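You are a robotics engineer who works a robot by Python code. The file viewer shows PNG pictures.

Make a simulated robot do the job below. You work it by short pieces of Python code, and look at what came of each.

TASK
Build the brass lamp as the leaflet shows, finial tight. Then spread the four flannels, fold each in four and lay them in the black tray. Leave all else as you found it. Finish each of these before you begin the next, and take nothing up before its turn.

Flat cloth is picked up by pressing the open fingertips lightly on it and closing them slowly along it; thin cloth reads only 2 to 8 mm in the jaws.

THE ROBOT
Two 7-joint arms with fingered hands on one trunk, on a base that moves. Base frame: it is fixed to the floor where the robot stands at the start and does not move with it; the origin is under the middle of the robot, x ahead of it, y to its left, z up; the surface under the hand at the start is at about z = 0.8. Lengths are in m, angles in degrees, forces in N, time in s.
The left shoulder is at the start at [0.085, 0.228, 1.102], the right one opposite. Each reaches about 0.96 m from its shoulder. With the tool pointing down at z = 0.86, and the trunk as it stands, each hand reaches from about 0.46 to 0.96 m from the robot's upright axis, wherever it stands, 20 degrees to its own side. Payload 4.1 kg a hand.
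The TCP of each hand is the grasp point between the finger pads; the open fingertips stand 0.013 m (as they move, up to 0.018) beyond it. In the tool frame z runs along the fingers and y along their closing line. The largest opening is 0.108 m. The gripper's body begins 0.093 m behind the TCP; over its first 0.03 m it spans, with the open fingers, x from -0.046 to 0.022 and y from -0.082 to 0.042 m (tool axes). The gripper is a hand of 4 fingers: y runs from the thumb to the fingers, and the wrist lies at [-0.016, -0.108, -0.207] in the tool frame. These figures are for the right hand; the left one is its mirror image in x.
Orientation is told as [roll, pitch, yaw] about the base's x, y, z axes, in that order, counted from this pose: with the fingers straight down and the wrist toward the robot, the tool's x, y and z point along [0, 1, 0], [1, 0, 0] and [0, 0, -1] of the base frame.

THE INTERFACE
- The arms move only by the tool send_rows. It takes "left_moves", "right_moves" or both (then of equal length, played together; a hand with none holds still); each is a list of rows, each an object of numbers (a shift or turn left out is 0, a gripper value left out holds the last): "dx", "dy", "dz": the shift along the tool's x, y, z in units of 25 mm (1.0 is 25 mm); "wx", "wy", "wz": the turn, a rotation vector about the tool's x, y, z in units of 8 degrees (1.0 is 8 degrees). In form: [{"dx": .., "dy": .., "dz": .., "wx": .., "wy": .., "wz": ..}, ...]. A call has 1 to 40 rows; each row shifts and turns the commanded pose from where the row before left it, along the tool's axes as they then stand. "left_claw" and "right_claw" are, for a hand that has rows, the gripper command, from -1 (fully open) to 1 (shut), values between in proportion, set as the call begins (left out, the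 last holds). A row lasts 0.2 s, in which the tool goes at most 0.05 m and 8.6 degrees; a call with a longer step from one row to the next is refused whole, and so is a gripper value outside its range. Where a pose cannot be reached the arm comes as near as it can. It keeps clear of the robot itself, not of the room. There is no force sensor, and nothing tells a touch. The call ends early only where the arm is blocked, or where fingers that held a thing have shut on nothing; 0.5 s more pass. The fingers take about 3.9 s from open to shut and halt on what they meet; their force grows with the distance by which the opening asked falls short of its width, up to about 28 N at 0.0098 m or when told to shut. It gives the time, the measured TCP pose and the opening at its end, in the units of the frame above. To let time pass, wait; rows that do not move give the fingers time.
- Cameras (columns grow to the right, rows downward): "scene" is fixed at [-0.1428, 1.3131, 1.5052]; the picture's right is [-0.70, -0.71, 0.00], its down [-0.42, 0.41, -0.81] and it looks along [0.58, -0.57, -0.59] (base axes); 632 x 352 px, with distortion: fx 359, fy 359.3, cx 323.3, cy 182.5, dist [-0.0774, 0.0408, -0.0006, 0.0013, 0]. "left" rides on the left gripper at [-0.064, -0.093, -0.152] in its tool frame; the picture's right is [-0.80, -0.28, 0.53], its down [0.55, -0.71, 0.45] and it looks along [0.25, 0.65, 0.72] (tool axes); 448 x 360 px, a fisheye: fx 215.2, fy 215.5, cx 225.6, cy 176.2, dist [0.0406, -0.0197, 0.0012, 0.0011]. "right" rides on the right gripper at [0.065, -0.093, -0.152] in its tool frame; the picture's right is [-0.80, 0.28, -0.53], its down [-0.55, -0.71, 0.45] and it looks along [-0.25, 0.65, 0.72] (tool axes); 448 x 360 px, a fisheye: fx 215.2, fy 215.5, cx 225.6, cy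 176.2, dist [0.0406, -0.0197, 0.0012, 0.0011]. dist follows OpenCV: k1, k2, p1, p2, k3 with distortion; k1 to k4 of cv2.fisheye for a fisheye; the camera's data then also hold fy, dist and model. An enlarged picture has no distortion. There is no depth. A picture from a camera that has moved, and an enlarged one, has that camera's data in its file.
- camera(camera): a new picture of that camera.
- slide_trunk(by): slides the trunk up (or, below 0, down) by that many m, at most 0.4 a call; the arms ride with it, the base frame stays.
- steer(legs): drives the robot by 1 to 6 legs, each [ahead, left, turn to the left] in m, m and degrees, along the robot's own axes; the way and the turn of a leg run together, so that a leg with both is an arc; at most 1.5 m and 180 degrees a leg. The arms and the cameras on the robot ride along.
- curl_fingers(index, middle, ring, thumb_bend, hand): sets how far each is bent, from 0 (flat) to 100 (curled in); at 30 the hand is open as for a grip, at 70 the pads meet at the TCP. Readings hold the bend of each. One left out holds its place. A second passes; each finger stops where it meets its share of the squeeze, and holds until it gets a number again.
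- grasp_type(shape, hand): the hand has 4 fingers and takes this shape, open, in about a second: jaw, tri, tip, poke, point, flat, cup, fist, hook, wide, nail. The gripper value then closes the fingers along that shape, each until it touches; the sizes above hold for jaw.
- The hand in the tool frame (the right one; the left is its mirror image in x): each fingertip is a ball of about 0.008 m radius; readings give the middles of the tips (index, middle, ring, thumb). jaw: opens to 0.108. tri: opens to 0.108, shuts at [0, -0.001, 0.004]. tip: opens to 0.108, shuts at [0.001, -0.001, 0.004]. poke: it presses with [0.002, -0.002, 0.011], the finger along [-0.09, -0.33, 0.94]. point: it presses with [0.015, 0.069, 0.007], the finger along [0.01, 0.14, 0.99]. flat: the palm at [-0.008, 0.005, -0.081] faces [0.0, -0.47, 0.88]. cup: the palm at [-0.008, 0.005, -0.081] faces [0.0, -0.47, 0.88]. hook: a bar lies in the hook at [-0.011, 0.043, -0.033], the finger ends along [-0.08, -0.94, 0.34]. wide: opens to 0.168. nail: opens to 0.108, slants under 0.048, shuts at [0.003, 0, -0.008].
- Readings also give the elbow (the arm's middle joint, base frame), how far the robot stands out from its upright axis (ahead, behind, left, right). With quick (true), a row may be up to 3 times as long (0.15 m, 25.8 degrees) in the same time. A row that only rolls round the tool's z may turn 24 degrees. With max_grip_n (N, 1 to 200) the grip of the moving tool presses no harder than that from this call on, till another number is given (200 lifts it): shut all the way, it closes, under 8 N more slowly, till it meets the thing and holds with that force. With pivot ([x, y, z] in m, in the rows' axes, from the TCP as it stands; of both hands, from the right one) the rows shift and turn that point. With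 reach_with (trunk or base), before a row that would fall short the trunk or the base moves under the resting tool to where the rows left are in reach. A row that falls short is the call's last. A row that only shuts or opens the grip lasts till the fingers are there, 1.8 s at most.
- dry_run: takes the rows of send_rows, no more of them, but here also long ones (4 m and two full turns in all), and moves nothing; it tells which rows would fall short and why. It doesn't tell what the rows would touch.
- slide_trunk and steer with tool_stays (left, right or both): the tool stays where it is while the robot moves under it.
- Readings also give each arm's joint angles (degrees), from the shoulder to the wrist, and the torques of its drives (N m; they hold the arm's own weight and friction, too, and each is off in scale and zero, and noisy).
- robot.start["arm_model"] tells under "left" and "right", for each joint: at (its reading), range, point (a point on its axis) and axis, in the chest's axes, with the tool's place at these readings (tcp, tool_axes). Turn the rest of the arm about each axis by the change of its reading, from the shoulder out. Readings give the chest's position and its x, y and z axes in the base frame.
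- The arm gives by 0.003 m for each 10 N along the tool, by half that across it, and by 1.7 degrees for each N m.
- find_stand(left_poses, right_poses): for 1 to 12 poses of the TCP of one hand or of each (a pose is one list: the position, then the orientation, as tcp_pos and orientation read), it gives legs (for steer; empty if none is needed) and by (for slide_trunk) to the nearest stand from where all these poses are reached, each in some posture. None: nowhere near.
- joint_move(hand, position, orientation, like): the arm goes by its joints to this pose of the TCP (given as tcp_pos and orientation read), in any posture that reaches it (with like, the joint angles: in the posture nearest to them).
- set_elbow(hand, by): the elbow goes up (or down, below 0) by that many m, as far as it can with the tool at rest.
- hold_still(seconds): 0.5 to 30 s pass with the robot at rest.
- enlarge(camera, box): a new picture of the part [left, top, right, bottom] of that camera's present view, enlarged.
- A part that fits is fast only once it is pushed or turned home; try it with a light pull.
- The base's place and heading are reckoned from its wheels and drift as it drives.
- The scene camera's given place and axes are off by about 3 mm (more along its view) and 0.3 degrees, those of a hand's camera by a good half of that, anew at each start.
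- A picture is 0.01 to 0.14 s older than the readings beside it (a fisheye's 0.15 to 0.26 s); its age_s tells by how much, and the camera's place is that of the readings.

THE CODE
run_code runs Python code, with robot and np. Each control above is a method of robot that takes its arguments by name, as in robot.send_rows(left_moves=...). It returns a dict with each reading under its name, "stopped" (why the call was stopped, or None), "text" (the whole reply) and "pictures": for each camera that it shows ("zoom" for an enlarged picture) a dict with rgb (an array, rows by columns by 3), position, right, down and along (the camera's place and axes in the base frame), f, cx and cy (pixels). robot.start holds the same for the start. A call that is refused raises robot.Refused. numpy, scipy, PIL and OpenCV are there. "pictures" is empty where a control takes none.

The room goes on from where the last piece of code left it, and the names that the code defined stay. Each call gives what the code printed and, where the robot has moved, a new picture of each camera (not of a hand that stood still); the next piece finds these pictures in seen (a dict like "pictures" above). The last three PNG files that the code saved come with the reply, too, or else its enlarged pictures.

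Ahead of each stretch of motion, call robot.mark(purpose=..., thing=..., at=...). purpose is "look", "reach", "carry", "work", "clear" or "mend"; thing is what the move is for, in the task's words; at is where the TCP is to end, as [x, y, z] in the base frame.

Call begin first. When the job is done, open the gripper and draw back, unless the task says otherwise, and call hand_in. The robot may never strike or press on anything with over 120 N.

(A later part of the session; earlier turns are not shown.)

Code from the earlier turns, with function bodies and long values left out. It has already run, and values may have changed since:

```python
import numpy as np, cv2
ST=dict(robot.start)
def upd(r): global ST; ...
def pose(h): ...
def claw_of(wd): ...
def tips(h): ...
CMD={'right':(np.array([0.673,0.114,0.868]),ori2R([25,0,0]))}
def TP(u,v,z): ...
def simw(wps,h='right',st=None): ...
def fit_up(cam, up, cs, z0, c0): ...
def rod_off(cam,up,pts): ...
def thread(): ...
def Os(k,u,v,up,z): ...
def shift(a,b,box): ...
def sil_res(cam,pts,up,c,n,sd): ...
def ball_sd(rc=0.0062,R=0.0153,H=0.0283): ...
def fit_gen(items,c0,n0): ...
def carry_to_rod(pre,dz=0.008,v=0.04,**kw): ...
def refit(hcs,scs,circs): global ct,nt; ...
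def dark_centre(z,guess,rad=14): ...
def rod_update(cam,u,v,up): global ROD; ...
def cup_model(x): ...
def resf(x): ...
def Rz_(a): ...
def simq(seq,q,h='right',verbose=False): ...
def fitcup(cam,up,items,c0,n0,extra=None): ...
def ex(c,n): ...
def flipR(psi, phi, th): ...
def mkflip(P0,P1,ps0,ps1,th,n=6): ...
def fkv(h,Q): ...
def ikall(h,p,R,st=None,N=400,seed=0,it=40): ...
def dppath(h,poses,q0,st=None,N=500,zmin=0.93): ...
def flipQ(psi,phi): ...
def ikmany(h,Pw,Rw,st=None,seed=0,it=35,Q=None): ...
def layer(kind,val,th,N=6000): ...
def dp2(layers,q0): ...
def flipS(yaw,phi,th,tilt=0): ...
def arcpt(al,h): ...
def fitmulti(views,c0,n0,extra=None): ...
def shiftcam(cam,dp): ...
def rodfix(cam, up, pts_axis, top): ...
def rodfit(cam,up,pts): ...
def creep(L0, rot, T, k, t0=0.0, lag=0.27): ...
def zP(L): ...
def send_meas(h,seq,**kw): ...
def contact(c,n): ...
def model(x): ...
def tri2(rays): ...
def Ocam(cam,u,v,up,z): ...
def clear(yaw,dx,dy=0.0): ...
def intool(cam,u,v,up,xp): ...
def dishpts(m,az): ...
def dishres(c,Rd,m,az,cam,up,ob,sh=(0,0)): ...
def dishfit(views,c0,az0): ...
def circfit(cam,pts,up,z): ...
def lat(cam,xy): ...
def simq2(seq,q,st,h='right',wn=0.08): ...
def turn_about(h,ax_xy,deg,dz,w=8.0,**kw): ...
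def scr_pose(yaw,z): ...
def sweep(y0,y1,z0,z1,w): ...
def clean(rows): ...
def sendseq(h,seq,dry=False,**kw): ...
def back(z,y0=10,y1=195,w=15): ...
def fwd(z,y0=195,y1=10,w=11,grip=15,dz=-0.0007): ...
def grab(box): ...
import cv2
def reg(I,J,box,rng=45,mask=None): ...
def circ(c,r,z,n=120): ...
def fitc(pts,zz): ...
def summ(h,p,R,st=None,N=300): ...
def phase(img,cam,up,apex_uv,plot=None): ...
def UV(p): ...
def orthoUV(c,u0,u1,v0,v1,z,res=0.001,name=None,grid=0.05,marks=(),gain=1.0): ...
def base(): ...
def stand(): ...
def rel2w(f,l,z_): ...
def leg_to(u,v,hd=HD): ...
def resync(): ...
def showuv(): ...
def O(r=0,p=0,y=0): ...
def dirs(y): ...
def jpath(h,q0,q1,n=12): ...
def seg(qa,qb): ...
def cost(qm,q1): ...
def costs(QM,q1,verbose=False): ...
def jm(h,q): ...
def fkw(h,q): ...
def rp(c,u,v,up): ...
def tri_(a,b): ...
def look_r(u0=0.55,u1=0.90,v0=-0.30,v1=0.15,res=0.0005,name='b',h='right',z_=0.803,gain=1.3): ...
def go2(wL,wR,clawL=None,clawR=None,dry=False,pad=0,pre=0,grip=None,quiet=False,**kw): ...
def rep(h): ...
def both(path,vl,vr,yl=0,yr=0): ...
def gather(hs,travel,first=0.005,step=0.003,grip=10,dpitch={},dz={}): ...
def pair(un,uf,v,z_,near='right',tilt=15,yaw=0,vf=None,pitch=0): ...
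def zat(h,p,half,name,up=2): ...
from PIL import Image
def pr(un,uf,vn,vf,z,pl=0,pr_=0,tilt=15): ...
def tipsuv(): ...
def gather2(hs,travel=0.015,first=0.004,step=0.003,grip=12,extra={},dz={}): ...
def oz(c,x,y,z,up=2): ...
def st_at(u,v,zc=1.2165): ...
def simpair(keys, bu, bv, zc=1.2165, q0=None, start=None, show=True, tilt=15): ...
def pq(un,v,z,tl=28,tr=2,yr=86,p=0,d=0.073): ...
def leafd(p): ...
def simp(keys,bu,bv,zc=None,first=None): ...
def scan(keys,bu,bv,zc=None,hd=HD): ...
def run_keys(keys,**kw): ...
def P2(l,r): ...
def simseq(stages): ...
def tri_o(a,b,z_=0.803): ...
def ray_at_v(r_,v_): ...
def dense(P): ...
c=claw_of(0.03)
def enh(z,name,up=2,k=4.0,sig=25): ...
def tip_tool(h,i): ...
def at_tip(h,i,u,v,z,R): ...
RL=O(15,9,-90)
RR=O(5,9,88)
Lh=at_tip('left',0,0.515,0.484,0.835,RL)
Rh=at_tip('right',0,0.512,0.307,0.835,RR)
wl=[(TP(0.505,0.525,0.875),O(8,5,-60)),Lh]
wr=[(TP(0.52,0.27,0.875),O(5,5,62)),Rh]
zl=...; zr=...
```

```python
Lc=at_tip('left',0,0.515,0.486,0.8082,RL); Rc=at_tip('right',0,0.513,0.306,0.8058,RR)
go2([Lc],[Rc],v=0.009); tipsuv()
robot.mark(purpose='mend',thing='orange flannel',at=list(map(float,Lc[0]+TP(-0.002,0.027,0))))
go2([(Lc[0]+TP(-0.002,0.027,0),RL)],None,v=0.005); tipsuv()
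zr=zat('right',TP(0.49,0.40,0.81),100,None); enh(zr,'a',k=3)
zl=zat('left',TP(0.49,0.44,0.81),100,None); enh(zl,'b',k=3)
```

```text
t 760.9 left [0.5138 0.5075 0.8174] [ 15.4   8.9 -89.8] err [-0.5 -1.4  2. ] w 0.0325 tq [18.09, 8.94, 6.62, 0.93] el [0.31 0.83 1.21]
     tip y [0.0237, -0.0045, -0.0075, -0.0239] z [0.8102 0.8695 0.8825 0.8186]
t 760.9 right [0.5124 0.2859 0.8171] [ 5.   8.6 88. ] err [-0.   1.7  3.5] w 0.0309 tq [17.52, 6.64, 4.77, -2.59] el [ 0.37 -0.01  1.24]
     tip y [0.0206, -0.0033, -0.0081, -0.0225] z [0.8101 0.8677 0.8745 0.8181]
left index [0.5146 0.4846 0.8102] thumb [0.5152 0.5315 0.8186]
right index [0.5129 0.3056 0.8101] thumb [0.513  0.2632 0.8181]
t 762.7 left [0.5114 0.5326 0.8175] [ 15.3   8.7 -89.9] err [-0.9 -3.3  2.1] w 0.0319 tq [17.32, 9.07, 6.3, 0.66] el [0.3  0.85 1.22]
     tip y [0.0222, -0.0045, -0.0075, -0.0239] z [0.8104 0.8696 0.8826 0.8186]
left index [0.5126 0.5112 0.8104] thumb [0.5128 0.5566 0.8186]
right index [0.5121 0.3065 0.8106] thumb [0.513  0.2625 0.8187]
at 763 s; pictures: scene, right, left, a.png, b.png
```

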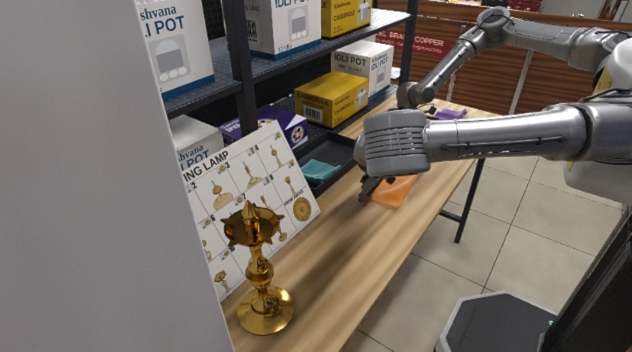

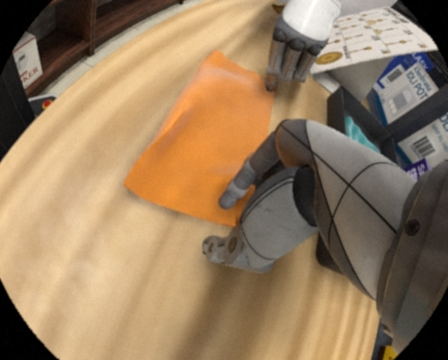

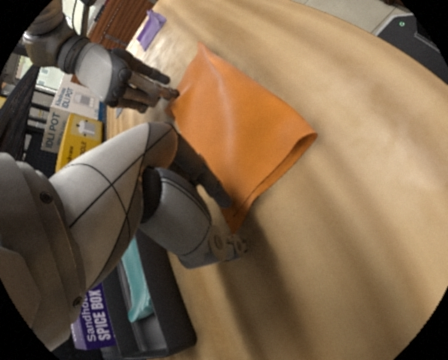

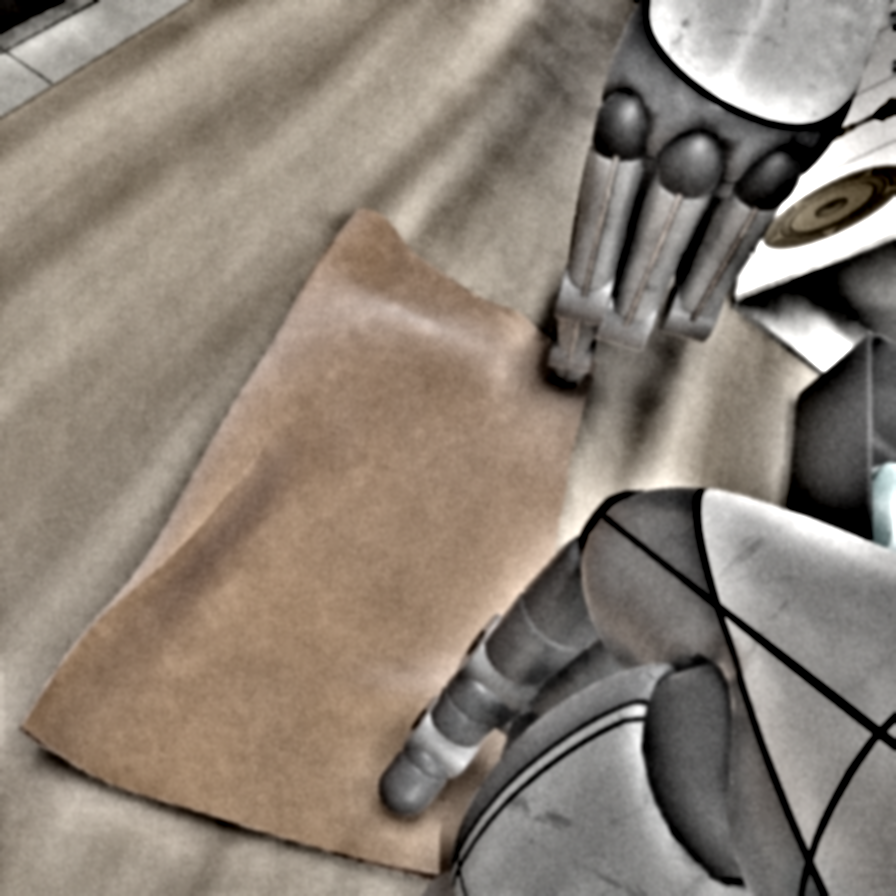

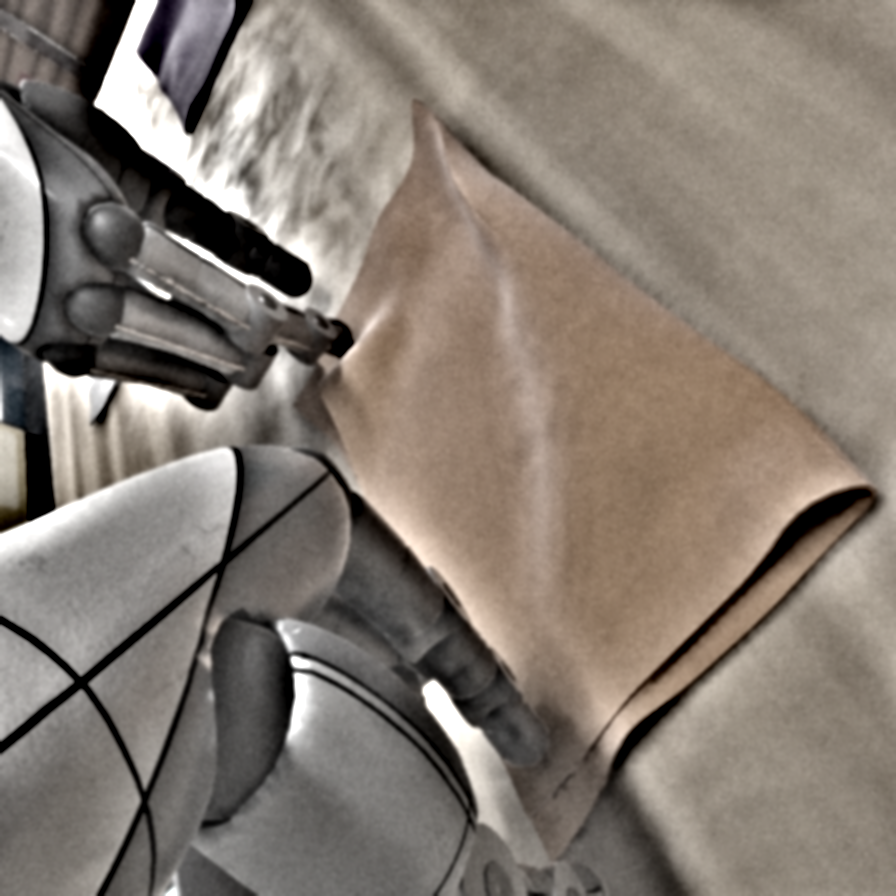

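```python
def pf(un,uf,vn,vf,z,pl=-1.5,pr_=-1,tl=25,tr=3,yl=-90,yr=88):
    return (TP(un,vn,z),O(tl,pl,yl)),(TP(uf,vf,z),O(tr,pr_,yr))
Lh,Rh=pf(0.440,0.512,0.406,0.408,0.86)
robot.mark(purpose='reach',thing='orange flannel',at=list(map(float,Lh[0])))
wl=[(CMD['left'][0]+[0,0,0.035],RL),(TP(0.45,0.45,0.868),O(22,2,-90)),Lh]; wr=[(CMD['right'][0]+[0,0,0.035],RR),(TP(0.518,0.35,0.868),O(4,2,88)),Rh]
if go2(wl,wr,dry=True,v=0.025):
    go2(wl,wr,v=0.025,blend=0.015,clawL=claw_of(0.035),clawR=claw_of(0.035)); tipsuv()
    look_r(0.39,0.59,0.25,0.57,name='a',h='right',z_=0.805,res=0.0004,gain=1.1)
    look_r(0.39,0.59,0.25,0.57,name='b',h='left',z_=0.805,res=0.0004,gain=1.1)
    zc=zat('scene',TP(0.48,0.41,0.82),45,'c',2)
```

```text
9 rows: every row is in reach
t 765.1 left [0.4388 0.405  0.8596] [ 24.9  -1.6 -89.9] err [-1.2 -1.  -0.4] w 0.0357 tq [16.64, 7.99, 8.94, 4.46] el [0.28 0.84 1.12]
     tip y [0.0237, -0.0045, -0.0075, -0.0258] z [0.8561 0.91   0.9248 0.8572]
t 765.1 right [0.5115 0.4071 0.8592] [ 3.  -1.  88.1] err [-0.5 -0.9 -0.8] w 0.0368 tq [22.96, 6.51, 10.07, -2.03] el [0.38 0.04 1.25]
     tip y [0.0259, -0.0033, -0.0081, -0.025] z [0.8553 0.9102 0.917  0.8557]
left index [0.4401 0.3812 0.8561] thumb [0.4414 0.4308 0.8572]
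right index [0.5124 0.4331 0.8553] thumb [0.5128 0.3821 0.8557]
at 765 s; pictures: scene, right, left, a.png, b.png, c.png
```

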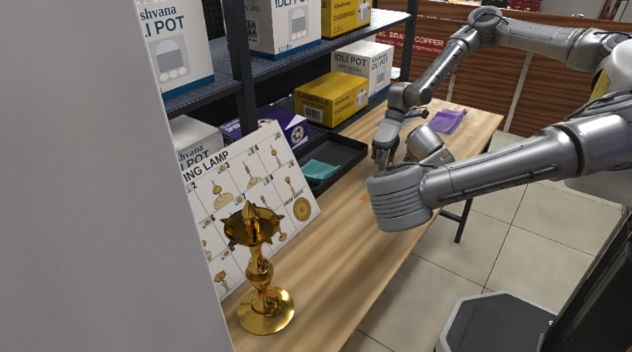

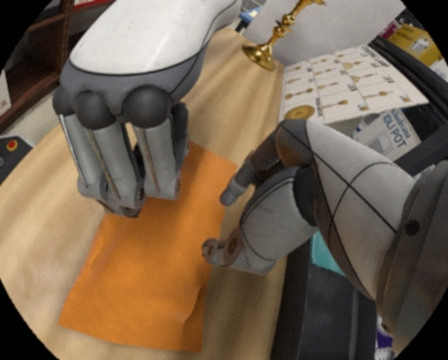

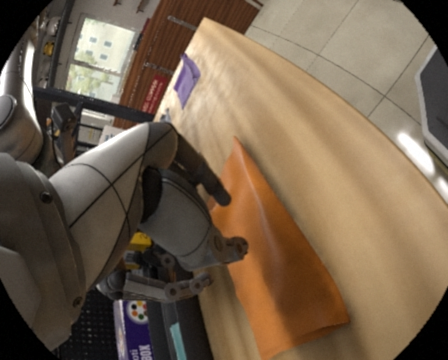

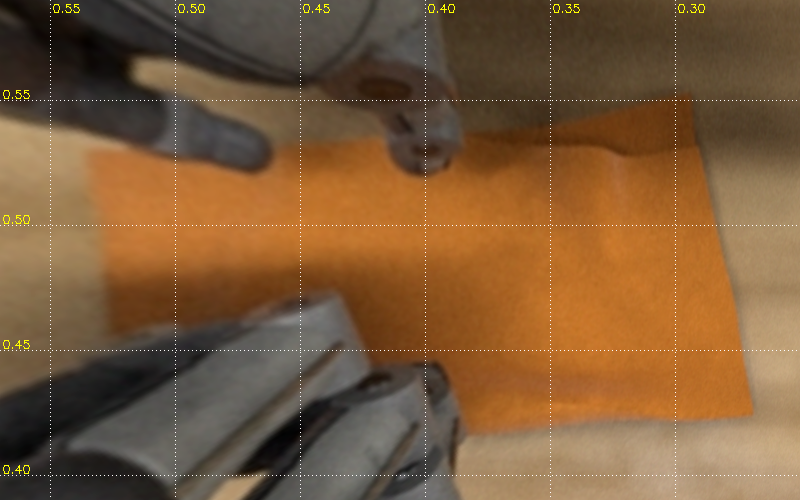

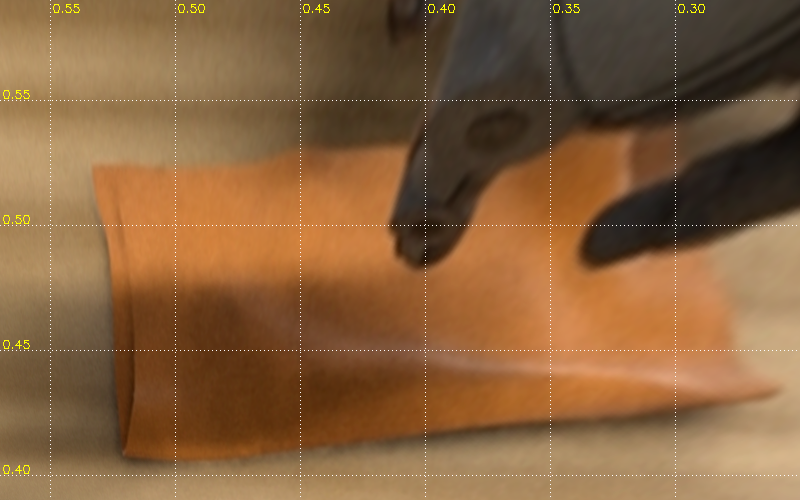

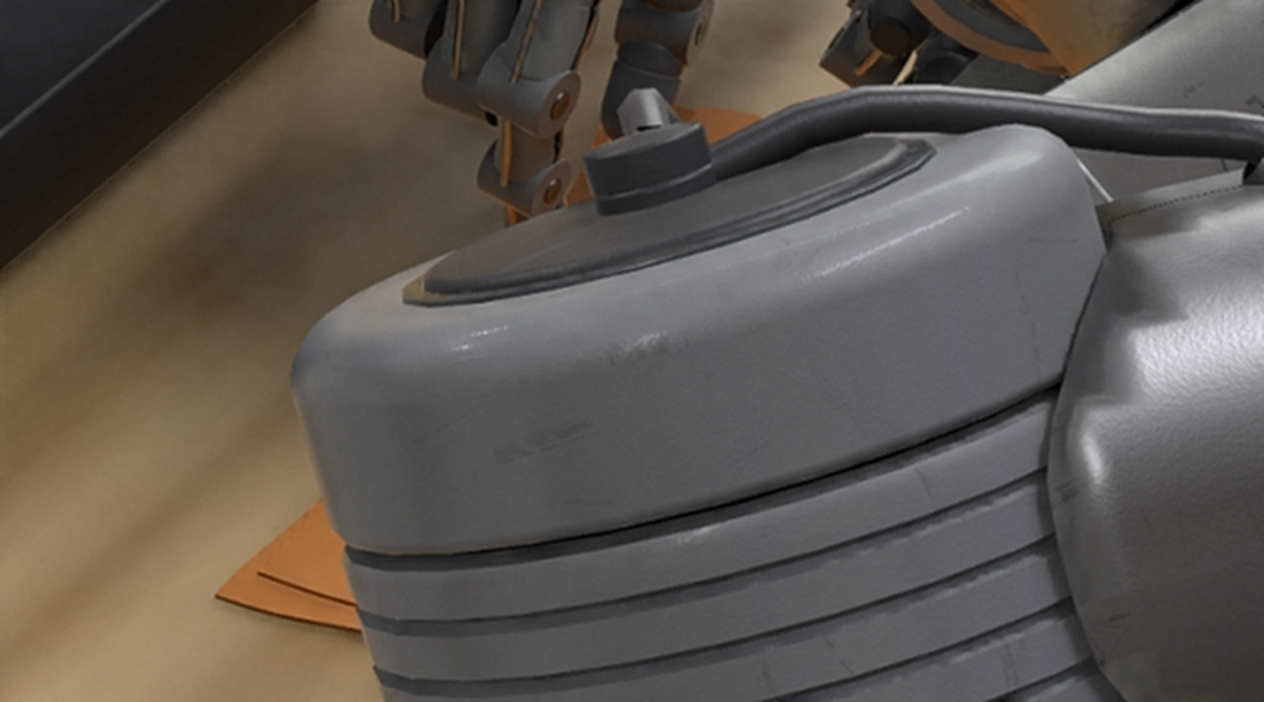

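```python
Lc,Rc=pf(0.4375,0.511,0.399,0.408,0.8105,pl=-2,pr_=-1,yl=-86,yr=91); Rc=(Rc[0]+[0,0,0.0007],Rc[1])
robot.mark(purpose='reach',thing='orange flannel',at=list(map(float,Lc[0])))
go2([(Lc[0]+[0,0,0.012],Lc[1]),Lc],[(Rc[0]+[0,0,0.012],Rc[1]),Rc],v=0.012); tipsuv()
```

```text
t 766.8 left [0.4365 0.397  0.8132] [ 25.3  -1.8 -86.4] err [-1.  -2.   2.7] w 0.0364 tq [13.51, 6.7, 4.87, 4.28] el [0.27 0.83 1.07]
     tip y [0.0237, -0.0045, -0.0075, -0.0272] z [0.8098 0.8634 0.8784 0.8106]
t 766.8 right [0.5104 0.407  0.8145] [ 3.1 -0.8 91.1] err [-0.6 -1.   3.3] w 0.0371 tq [20.53, 3.58, 6.95, -2.31] el [0.38 0.05 1.2 ]
     tip y [0.0254, -0.0033, -0.0081, -0.025] z [0.811  0.8655 0.8723 0.8111]
left index [0.4393 0.3733 0.8098] thumb [0.4381 0.4243 0.8106]
right index [0.5102 0.4325 0.811 ] thumb [0.513  0.3821 0.8111]
at 767 s; pictures: scene, right, left
```

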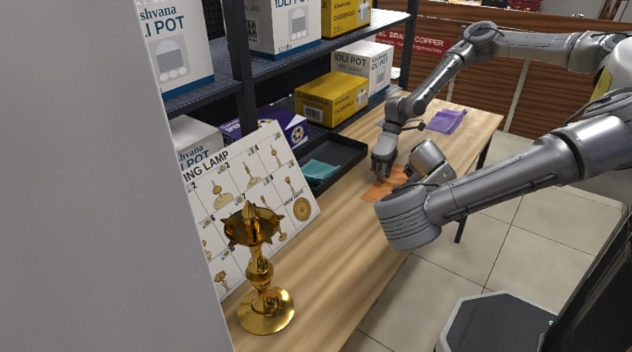

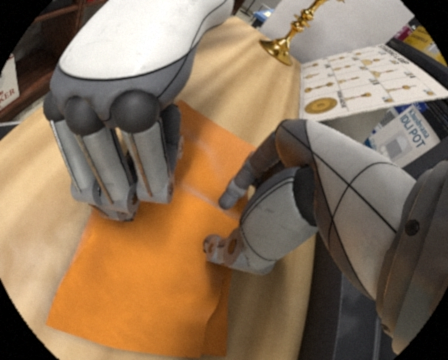

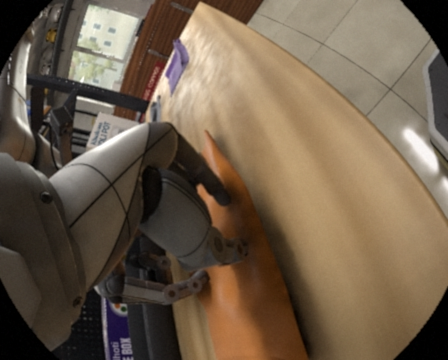

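```python
robot.mark(purpose='work',thing='orange flannel',at=list(map(float,TP(0.44,0.41,0.865))))
gather2(['left','right'],extra={'left':[0.003,0,0],'right':[-0.003,0,0]},dz={'left':-0.0005},grip=13)
keys=[pf(0.440,0.509,0.410,0.398,0.835,yl=-87,yr=90),pf(0.439,0.511,0.408,0.408,0.868,pl=-1,pr_=-0.5,yl=-89,yr=88)]
run_keys(keys,v=0.010,pre=3)
zr=zat('right',TP(0.475,0.40,0.83),110,'a',2); zl=zat('left',TP(0.475,0.41,0.83),110,'b',2)
```

```text
t 768.6 left [0.438  0.4112 0.8143] [ 25.3  -2.  -86.4] err [-1.5 -2.8  4.3] w 0.0055 tq [11.01, 8.99, 4.6, 1.9] el [0.26 0.84 1.07]
     tip y [0.0126, -0.0045, -0.0075, -0.0133] z [0.8101 0.8645 0.8795 0.8107]
t 768.6 right [0.5073 0.394  0.8132] [ 3.1 -1.2 91.1] err [-1.  1.  2.] w 0.013 tq [20.46, 6.74, 6.42, -2.08] el [0.38 0.03 1.2 ]
     tip y [0.0098, -0.0024, -0.0046, -0.007] z [0.8102 0.8764 0.8826 0.812 ]
t 771.5 left [0.4381 0.4071 0.8673] [ 25.2  -1.2 -89.2] err [-0.9 -0.9 -0.7] w 0.0 tq [17.38, 8.4, 9.14, 4.32] el [0.28 0.84 1.12]
     tip y [0.0068, -0.004, -0.0043, -0.0079] z [0.8623 0.928  0.9432 0.863 ]
t 771.5 right [0.5108 0.4074 0.8675] [ 2.9 -0.5 88.2] err [-0.2 -0.6 -0.5] w 0.0114 tq [23.17, 5.93, 9.71, -2.56] el [0.38 0.04 1.25]
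     tip y [0.0084, -0.0024, -0.0046, -0.007] z [0.8646 0.9307 0.9371 0.8664]
at 772 s; pictures: scene, right, left, a.png, b.png
```

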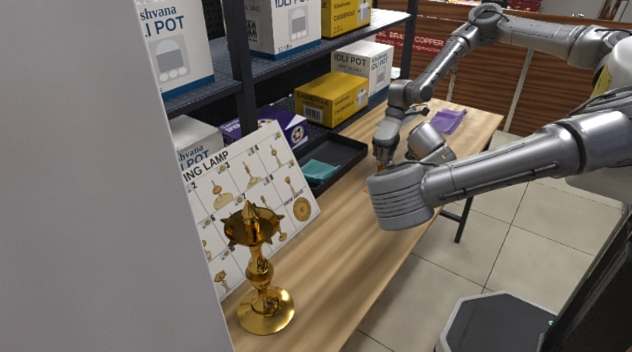

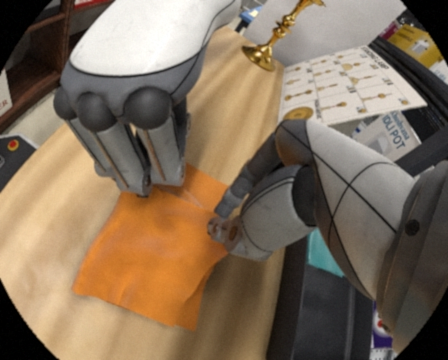

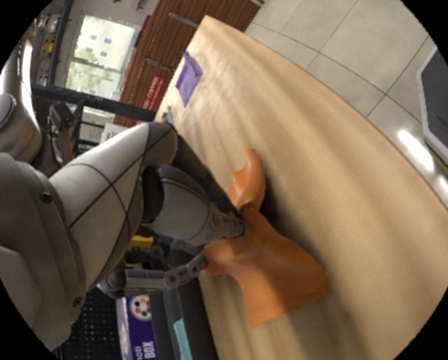

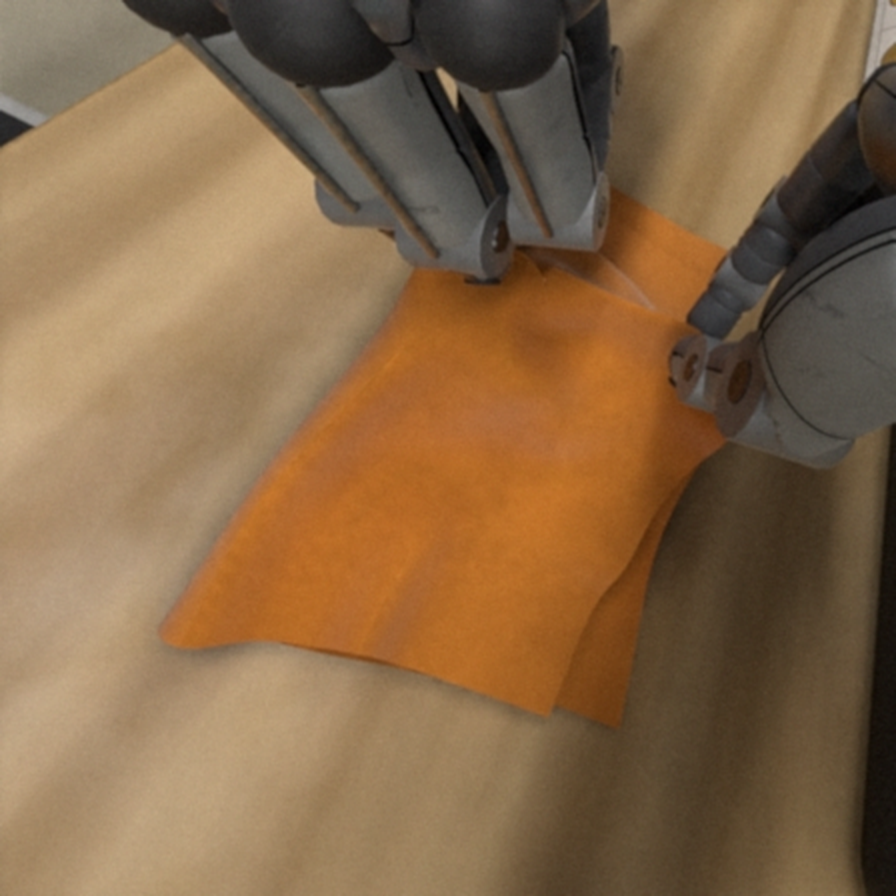

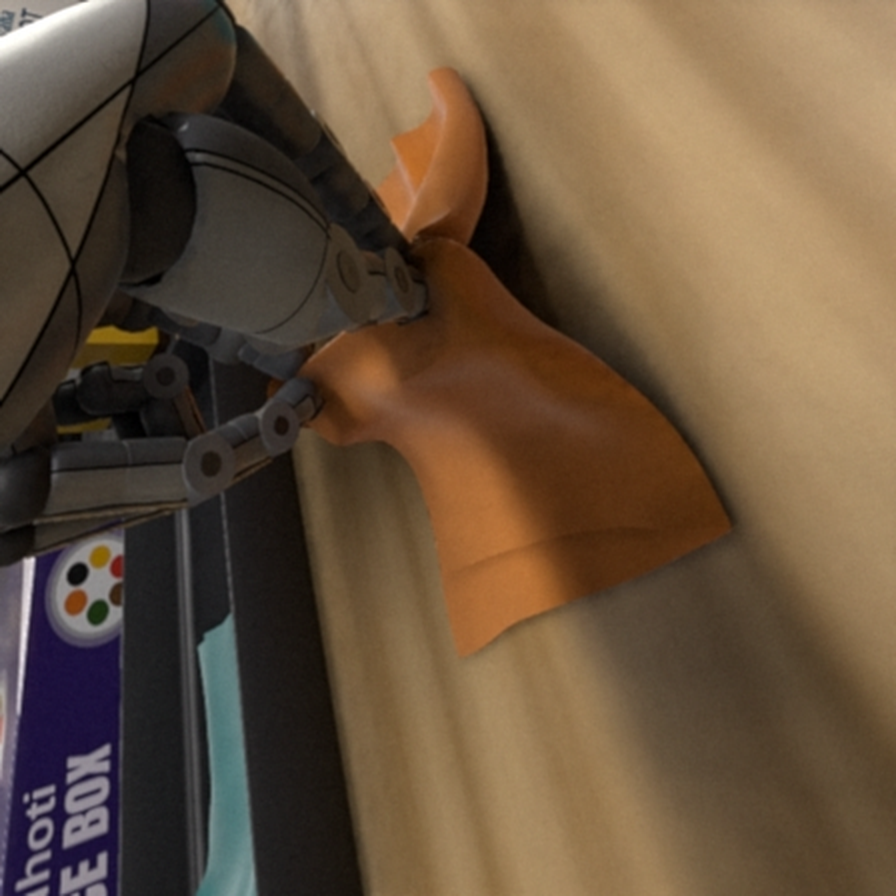

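```python
tipsuv(); print([np.round(tip_tool('right',i),4) for i in (0,3)], ST['right_bend'], ST['right_width'])
zr=zat('right',TP(0.515,0.39,0.845),55,'a',2); zl=zat('left',TP(0.515,0.42,0.845),45,'b',2)
for c_,n_ in ((zl,'b'),(zr,'a')):
    im=np.array(Image.fromarray(c_['rgb']).resize((896,896),Image.LANCZOS)).astype(float); Image.fromarray(np.clip(255*(im/200)**0.75,0,255).astype(np.uint8)).save(n_+'.png')
look_r(0.39,0.59,0.25,0.57,name='c',h='left',z_=0.805,res=0.0004,gain=1.1)
```

```text
left index [0.439  0.4002 0.8623] thumb [0.4386 0.4149 0.863 ]
right index [0.5097 0.4158 0.8646] thumb [0.5097 0.4004 0.8664]
[array([0.0013, 0.0084, 0.003 ]), array([ 0.0009, -0.007 ,  0.0011])] [70.0, 100.0, 100.0, 68.0] 0.0114
at 772 s; pictures: b.png, a.png, c.png
```

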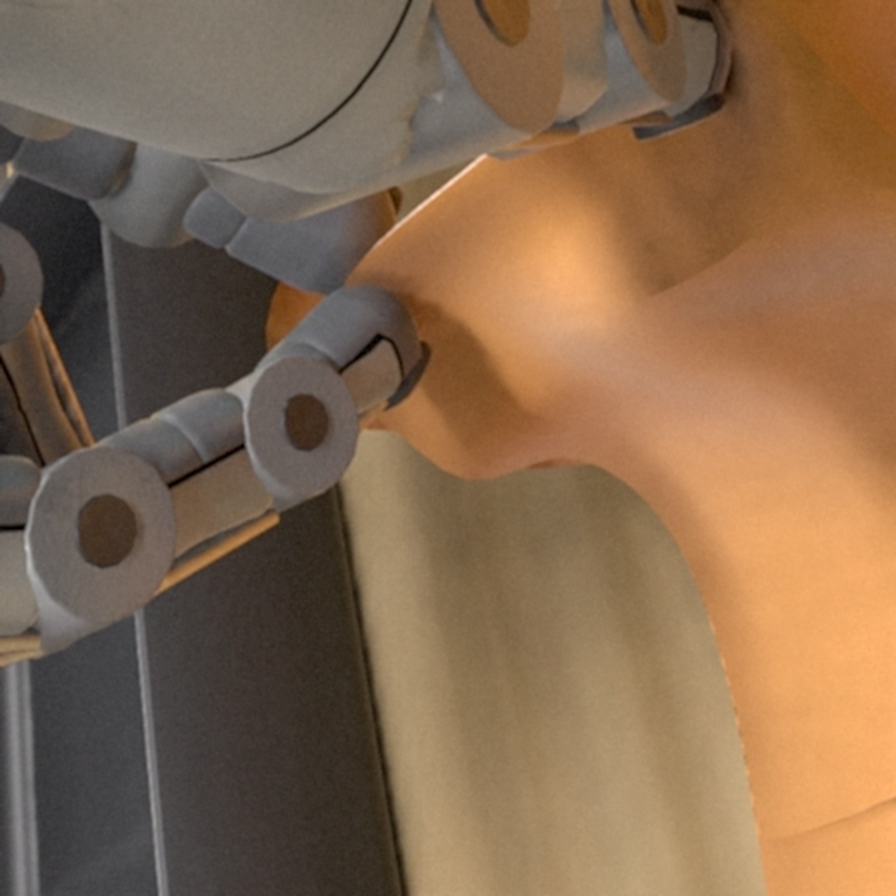

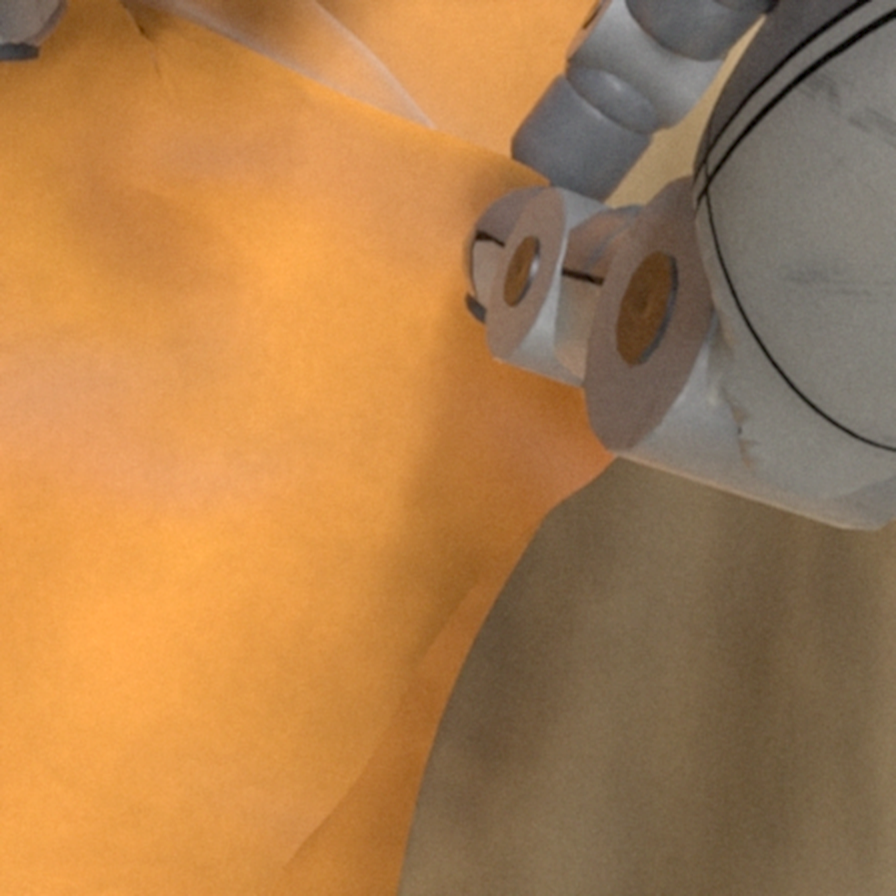

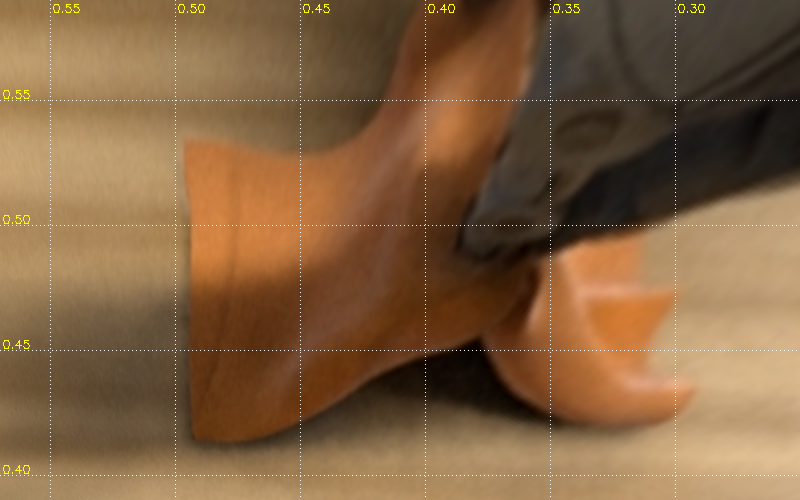

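```python
keys=[pq(0.45,0.408,0.93,tl=26,tr=2.5,yr=87,d=0.073),pq(0.487,0.42,0.995,tl=27,tr=2,yr=86,d=0.073)]
run_keys(keys,v=0.016)
zr=zat('right',TP(0.52,0.42,0.92),100,'a',1.5); zl=zat('left',TP(0.52,0.42,0.92),100,'b',1.5); zc=zat('scene',TP(0.52,0.42,0.92),50,'c',1.5)
```

```text
t 774.1 left [0.4862 0.4186 0.9944] [ 26.7   0.2 -90.2] err [-0.8 -1.4 -0.6] w 0.0 tq [18.42, 7.06, 9.9, 1.52] el [0.3  0.85 1.24]
     tip y [0.0068, -0.004, -0.0043, -0.0086] z [0.9893 1.0547 1.0702 0.9891]
t 774.1 right [0.5597 0.4194 0.9947] [ 2.2 -0.2 86.2] err [-0.3 -0.6 -0.3] w 0.0097 tq [24.07, 6.31, 10.1, -3.32] el [0.38 0.04 1.31]
     tip y [0.0076, -0.0024, -0.0046, -0.007] z [0.9922 1.0581 1.0647 0.9936]
at 775 s; pictures: scene, right, left, a.png, b.png, c.png
```

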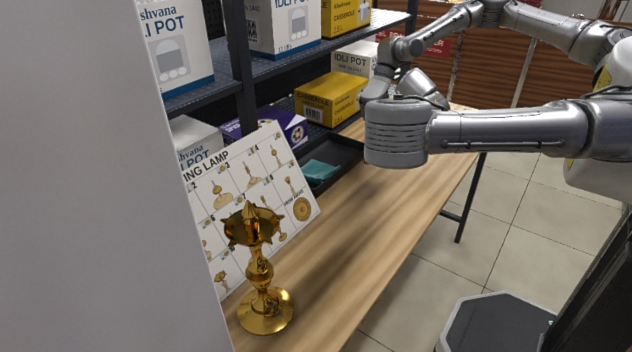

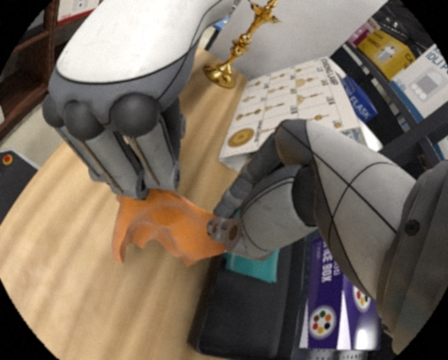

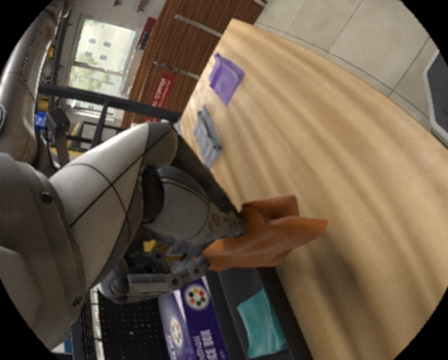

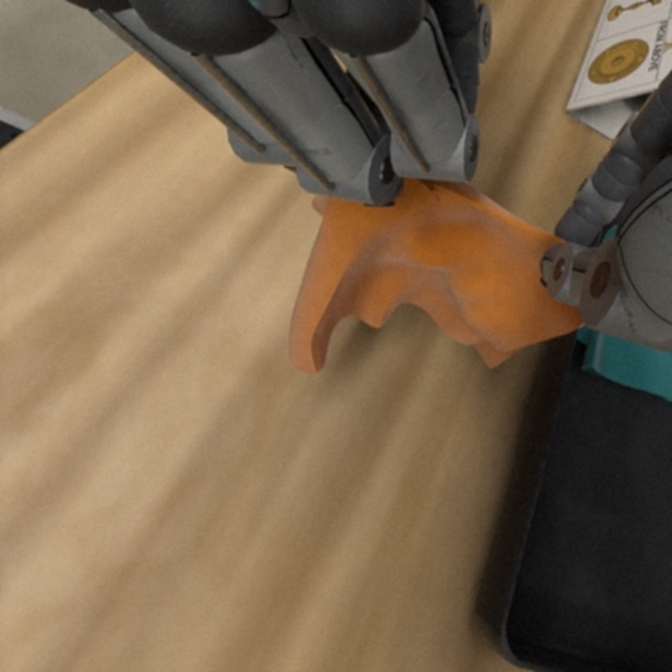

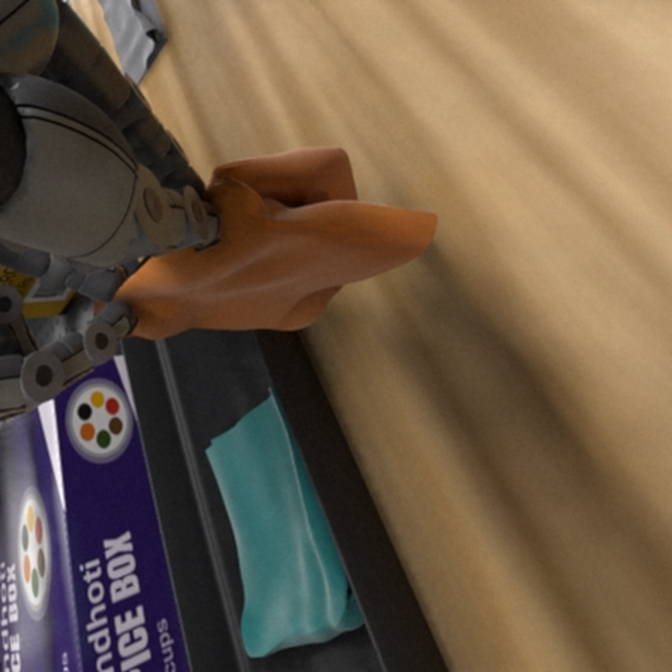

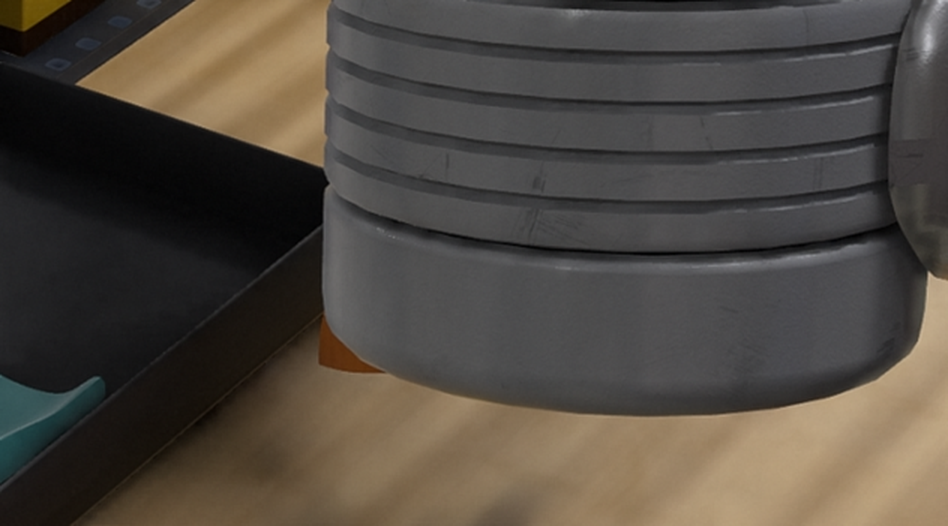

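```python
robot.mark(purpose='carry',thing='orange flannel',at=list(map(float,TP(0.657,0.265,0.995))))
r=upd(robot.steer(legs=[leg_to(0.085,0.215)])); resync(); print(r['stopped']); showuv()
zl=zat('left',TP(0.69,0.30,0.87),110,'b',2); zr=zat('right',TP(0.69,0.30,0.87),110,'a',2); zc=zat('scene',TP(0.69,0.28,0.9),55,'c',2)
```

```text
None
t 777.5 base [0.0874 0.2103] 10.8 chest z 1.221
  left [0.658  0.2627 0.9946] [ 26.9   0.  -90.5] w 0.0 q [ 76  60 -85 131  49 -39   6] el [0.47 0.69 1.24]
  right [0.7307 0.2631 0.995 ] [ 2.1 -0.1 85.9] w 0.0097 q [ 96  38 -92  92 118 -39 -25] el [ 0.55 -0.11  1.31]
at 780 s; pictures: scene, right, left, b.png, a.png, c.png
```

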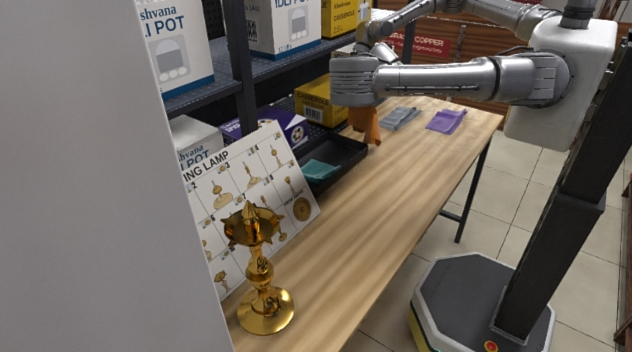

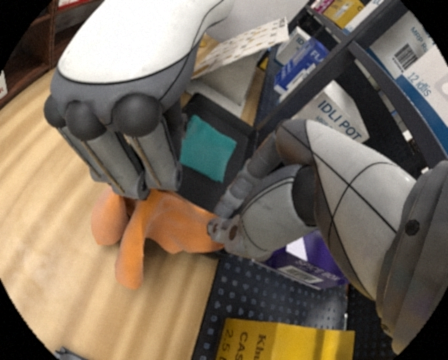

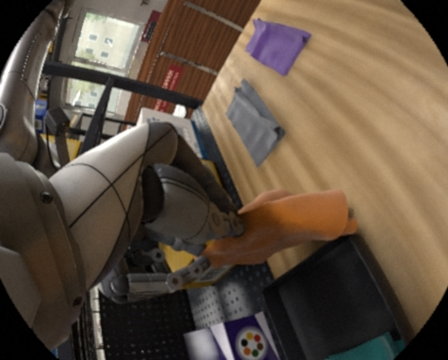

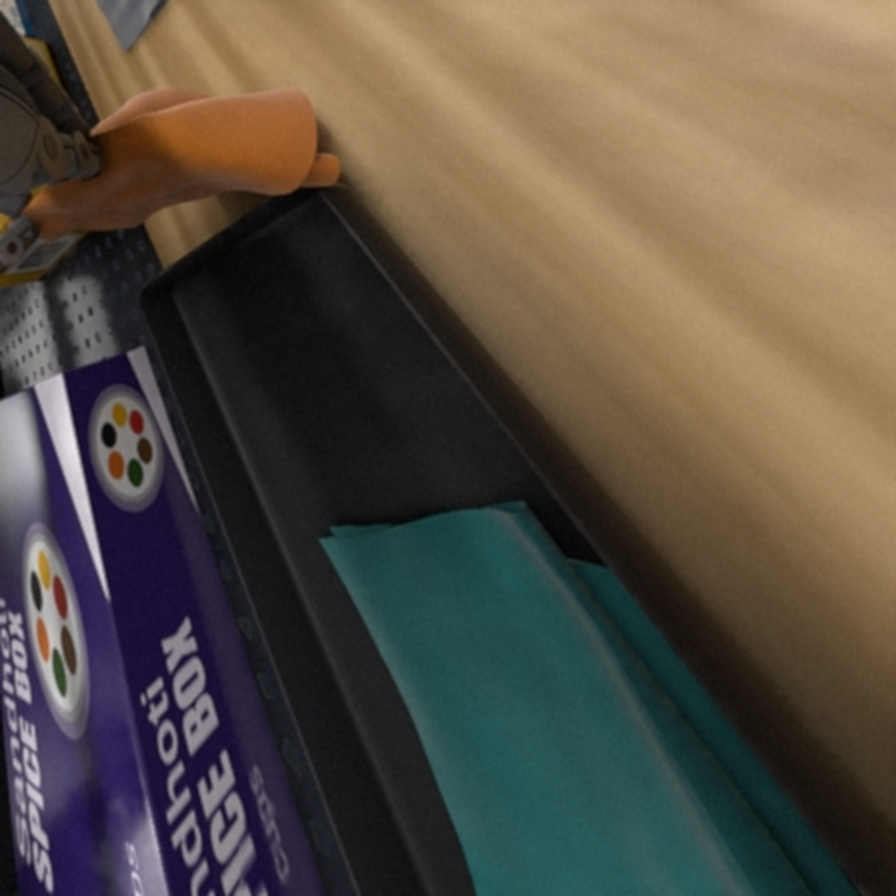

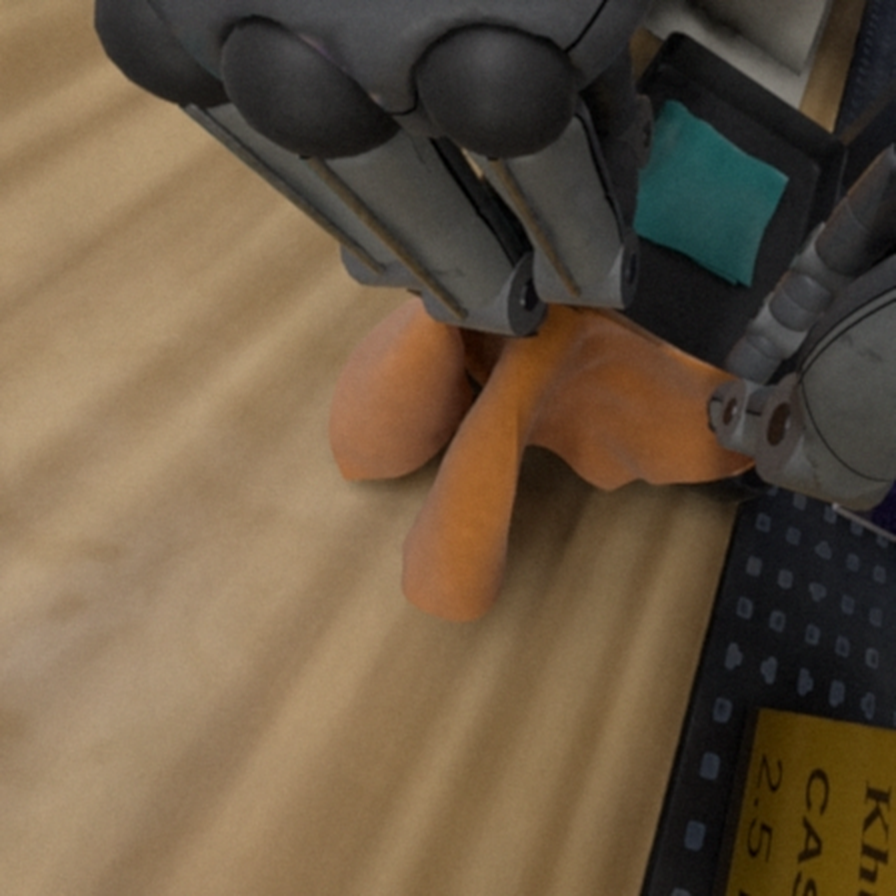

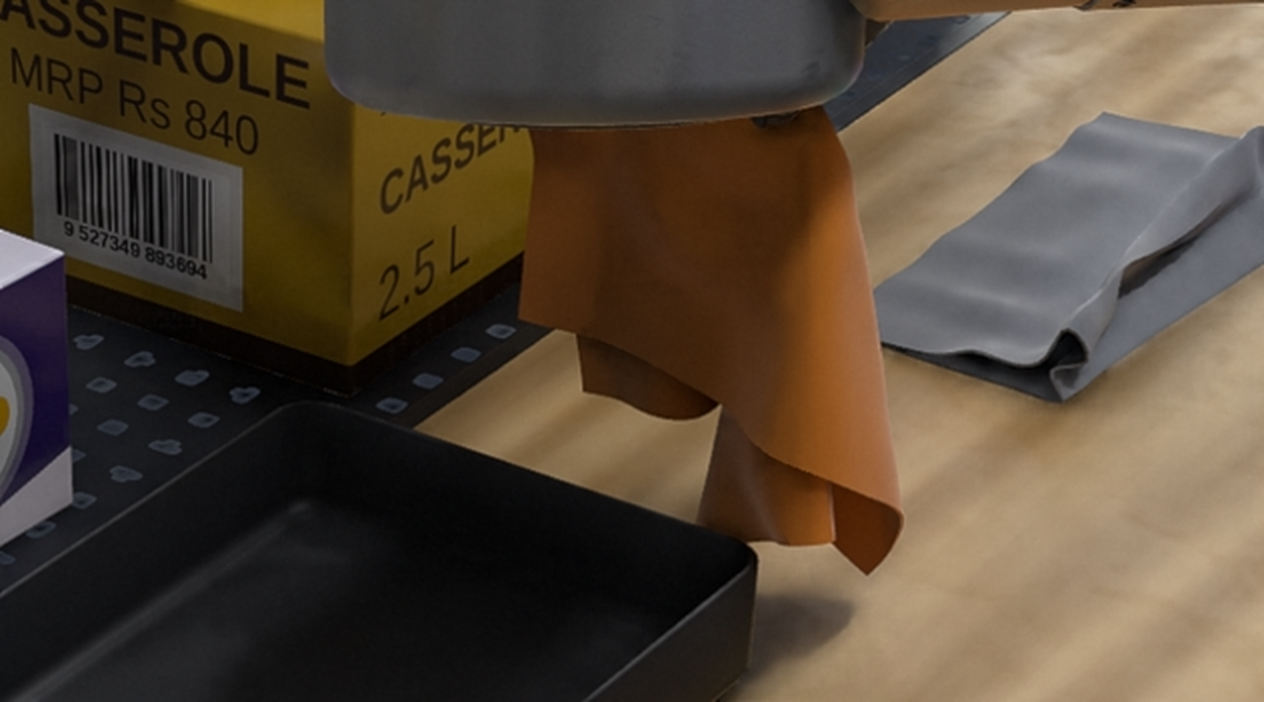

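```python
robot.mark(purpose='mend',thing='orange flannel',at=list(map(float,TP(0.49,0.28,0.995))))
r=upd(robot.steer(legs=[leg_to(-0.08,0.225)])); resync(); print(r['stopped']); showuv()
zl=zat('left',TP(0.50,0.27,0.90),110,'b',2); zr=zat('right',TP(0.50,0.27,0.90),110,'a',2); zc=zat('scene',TP(0.51,0.27,0.9),50,'c',2)
```

```text
None
t 782.4 base [-0.0816  0.2267] 11.2 chest z 1.221
  left [0.4922 0.2789 0.9941] [ 26.9   0.  -90.4] w 0.0 q [ 76  60 -85 131  49 -39   6] el [0.31 0.71 1.24]
  right [0.565  0.2791 0.9945] [ 2.1  0.  86.1] w 0.0097 q [ 96  38 -92  92 118 -39 -25] el [ 0.38 -0.09  1.31]
at 784 s; pictures: scene, right, left, b.png, a.png, c.png
```

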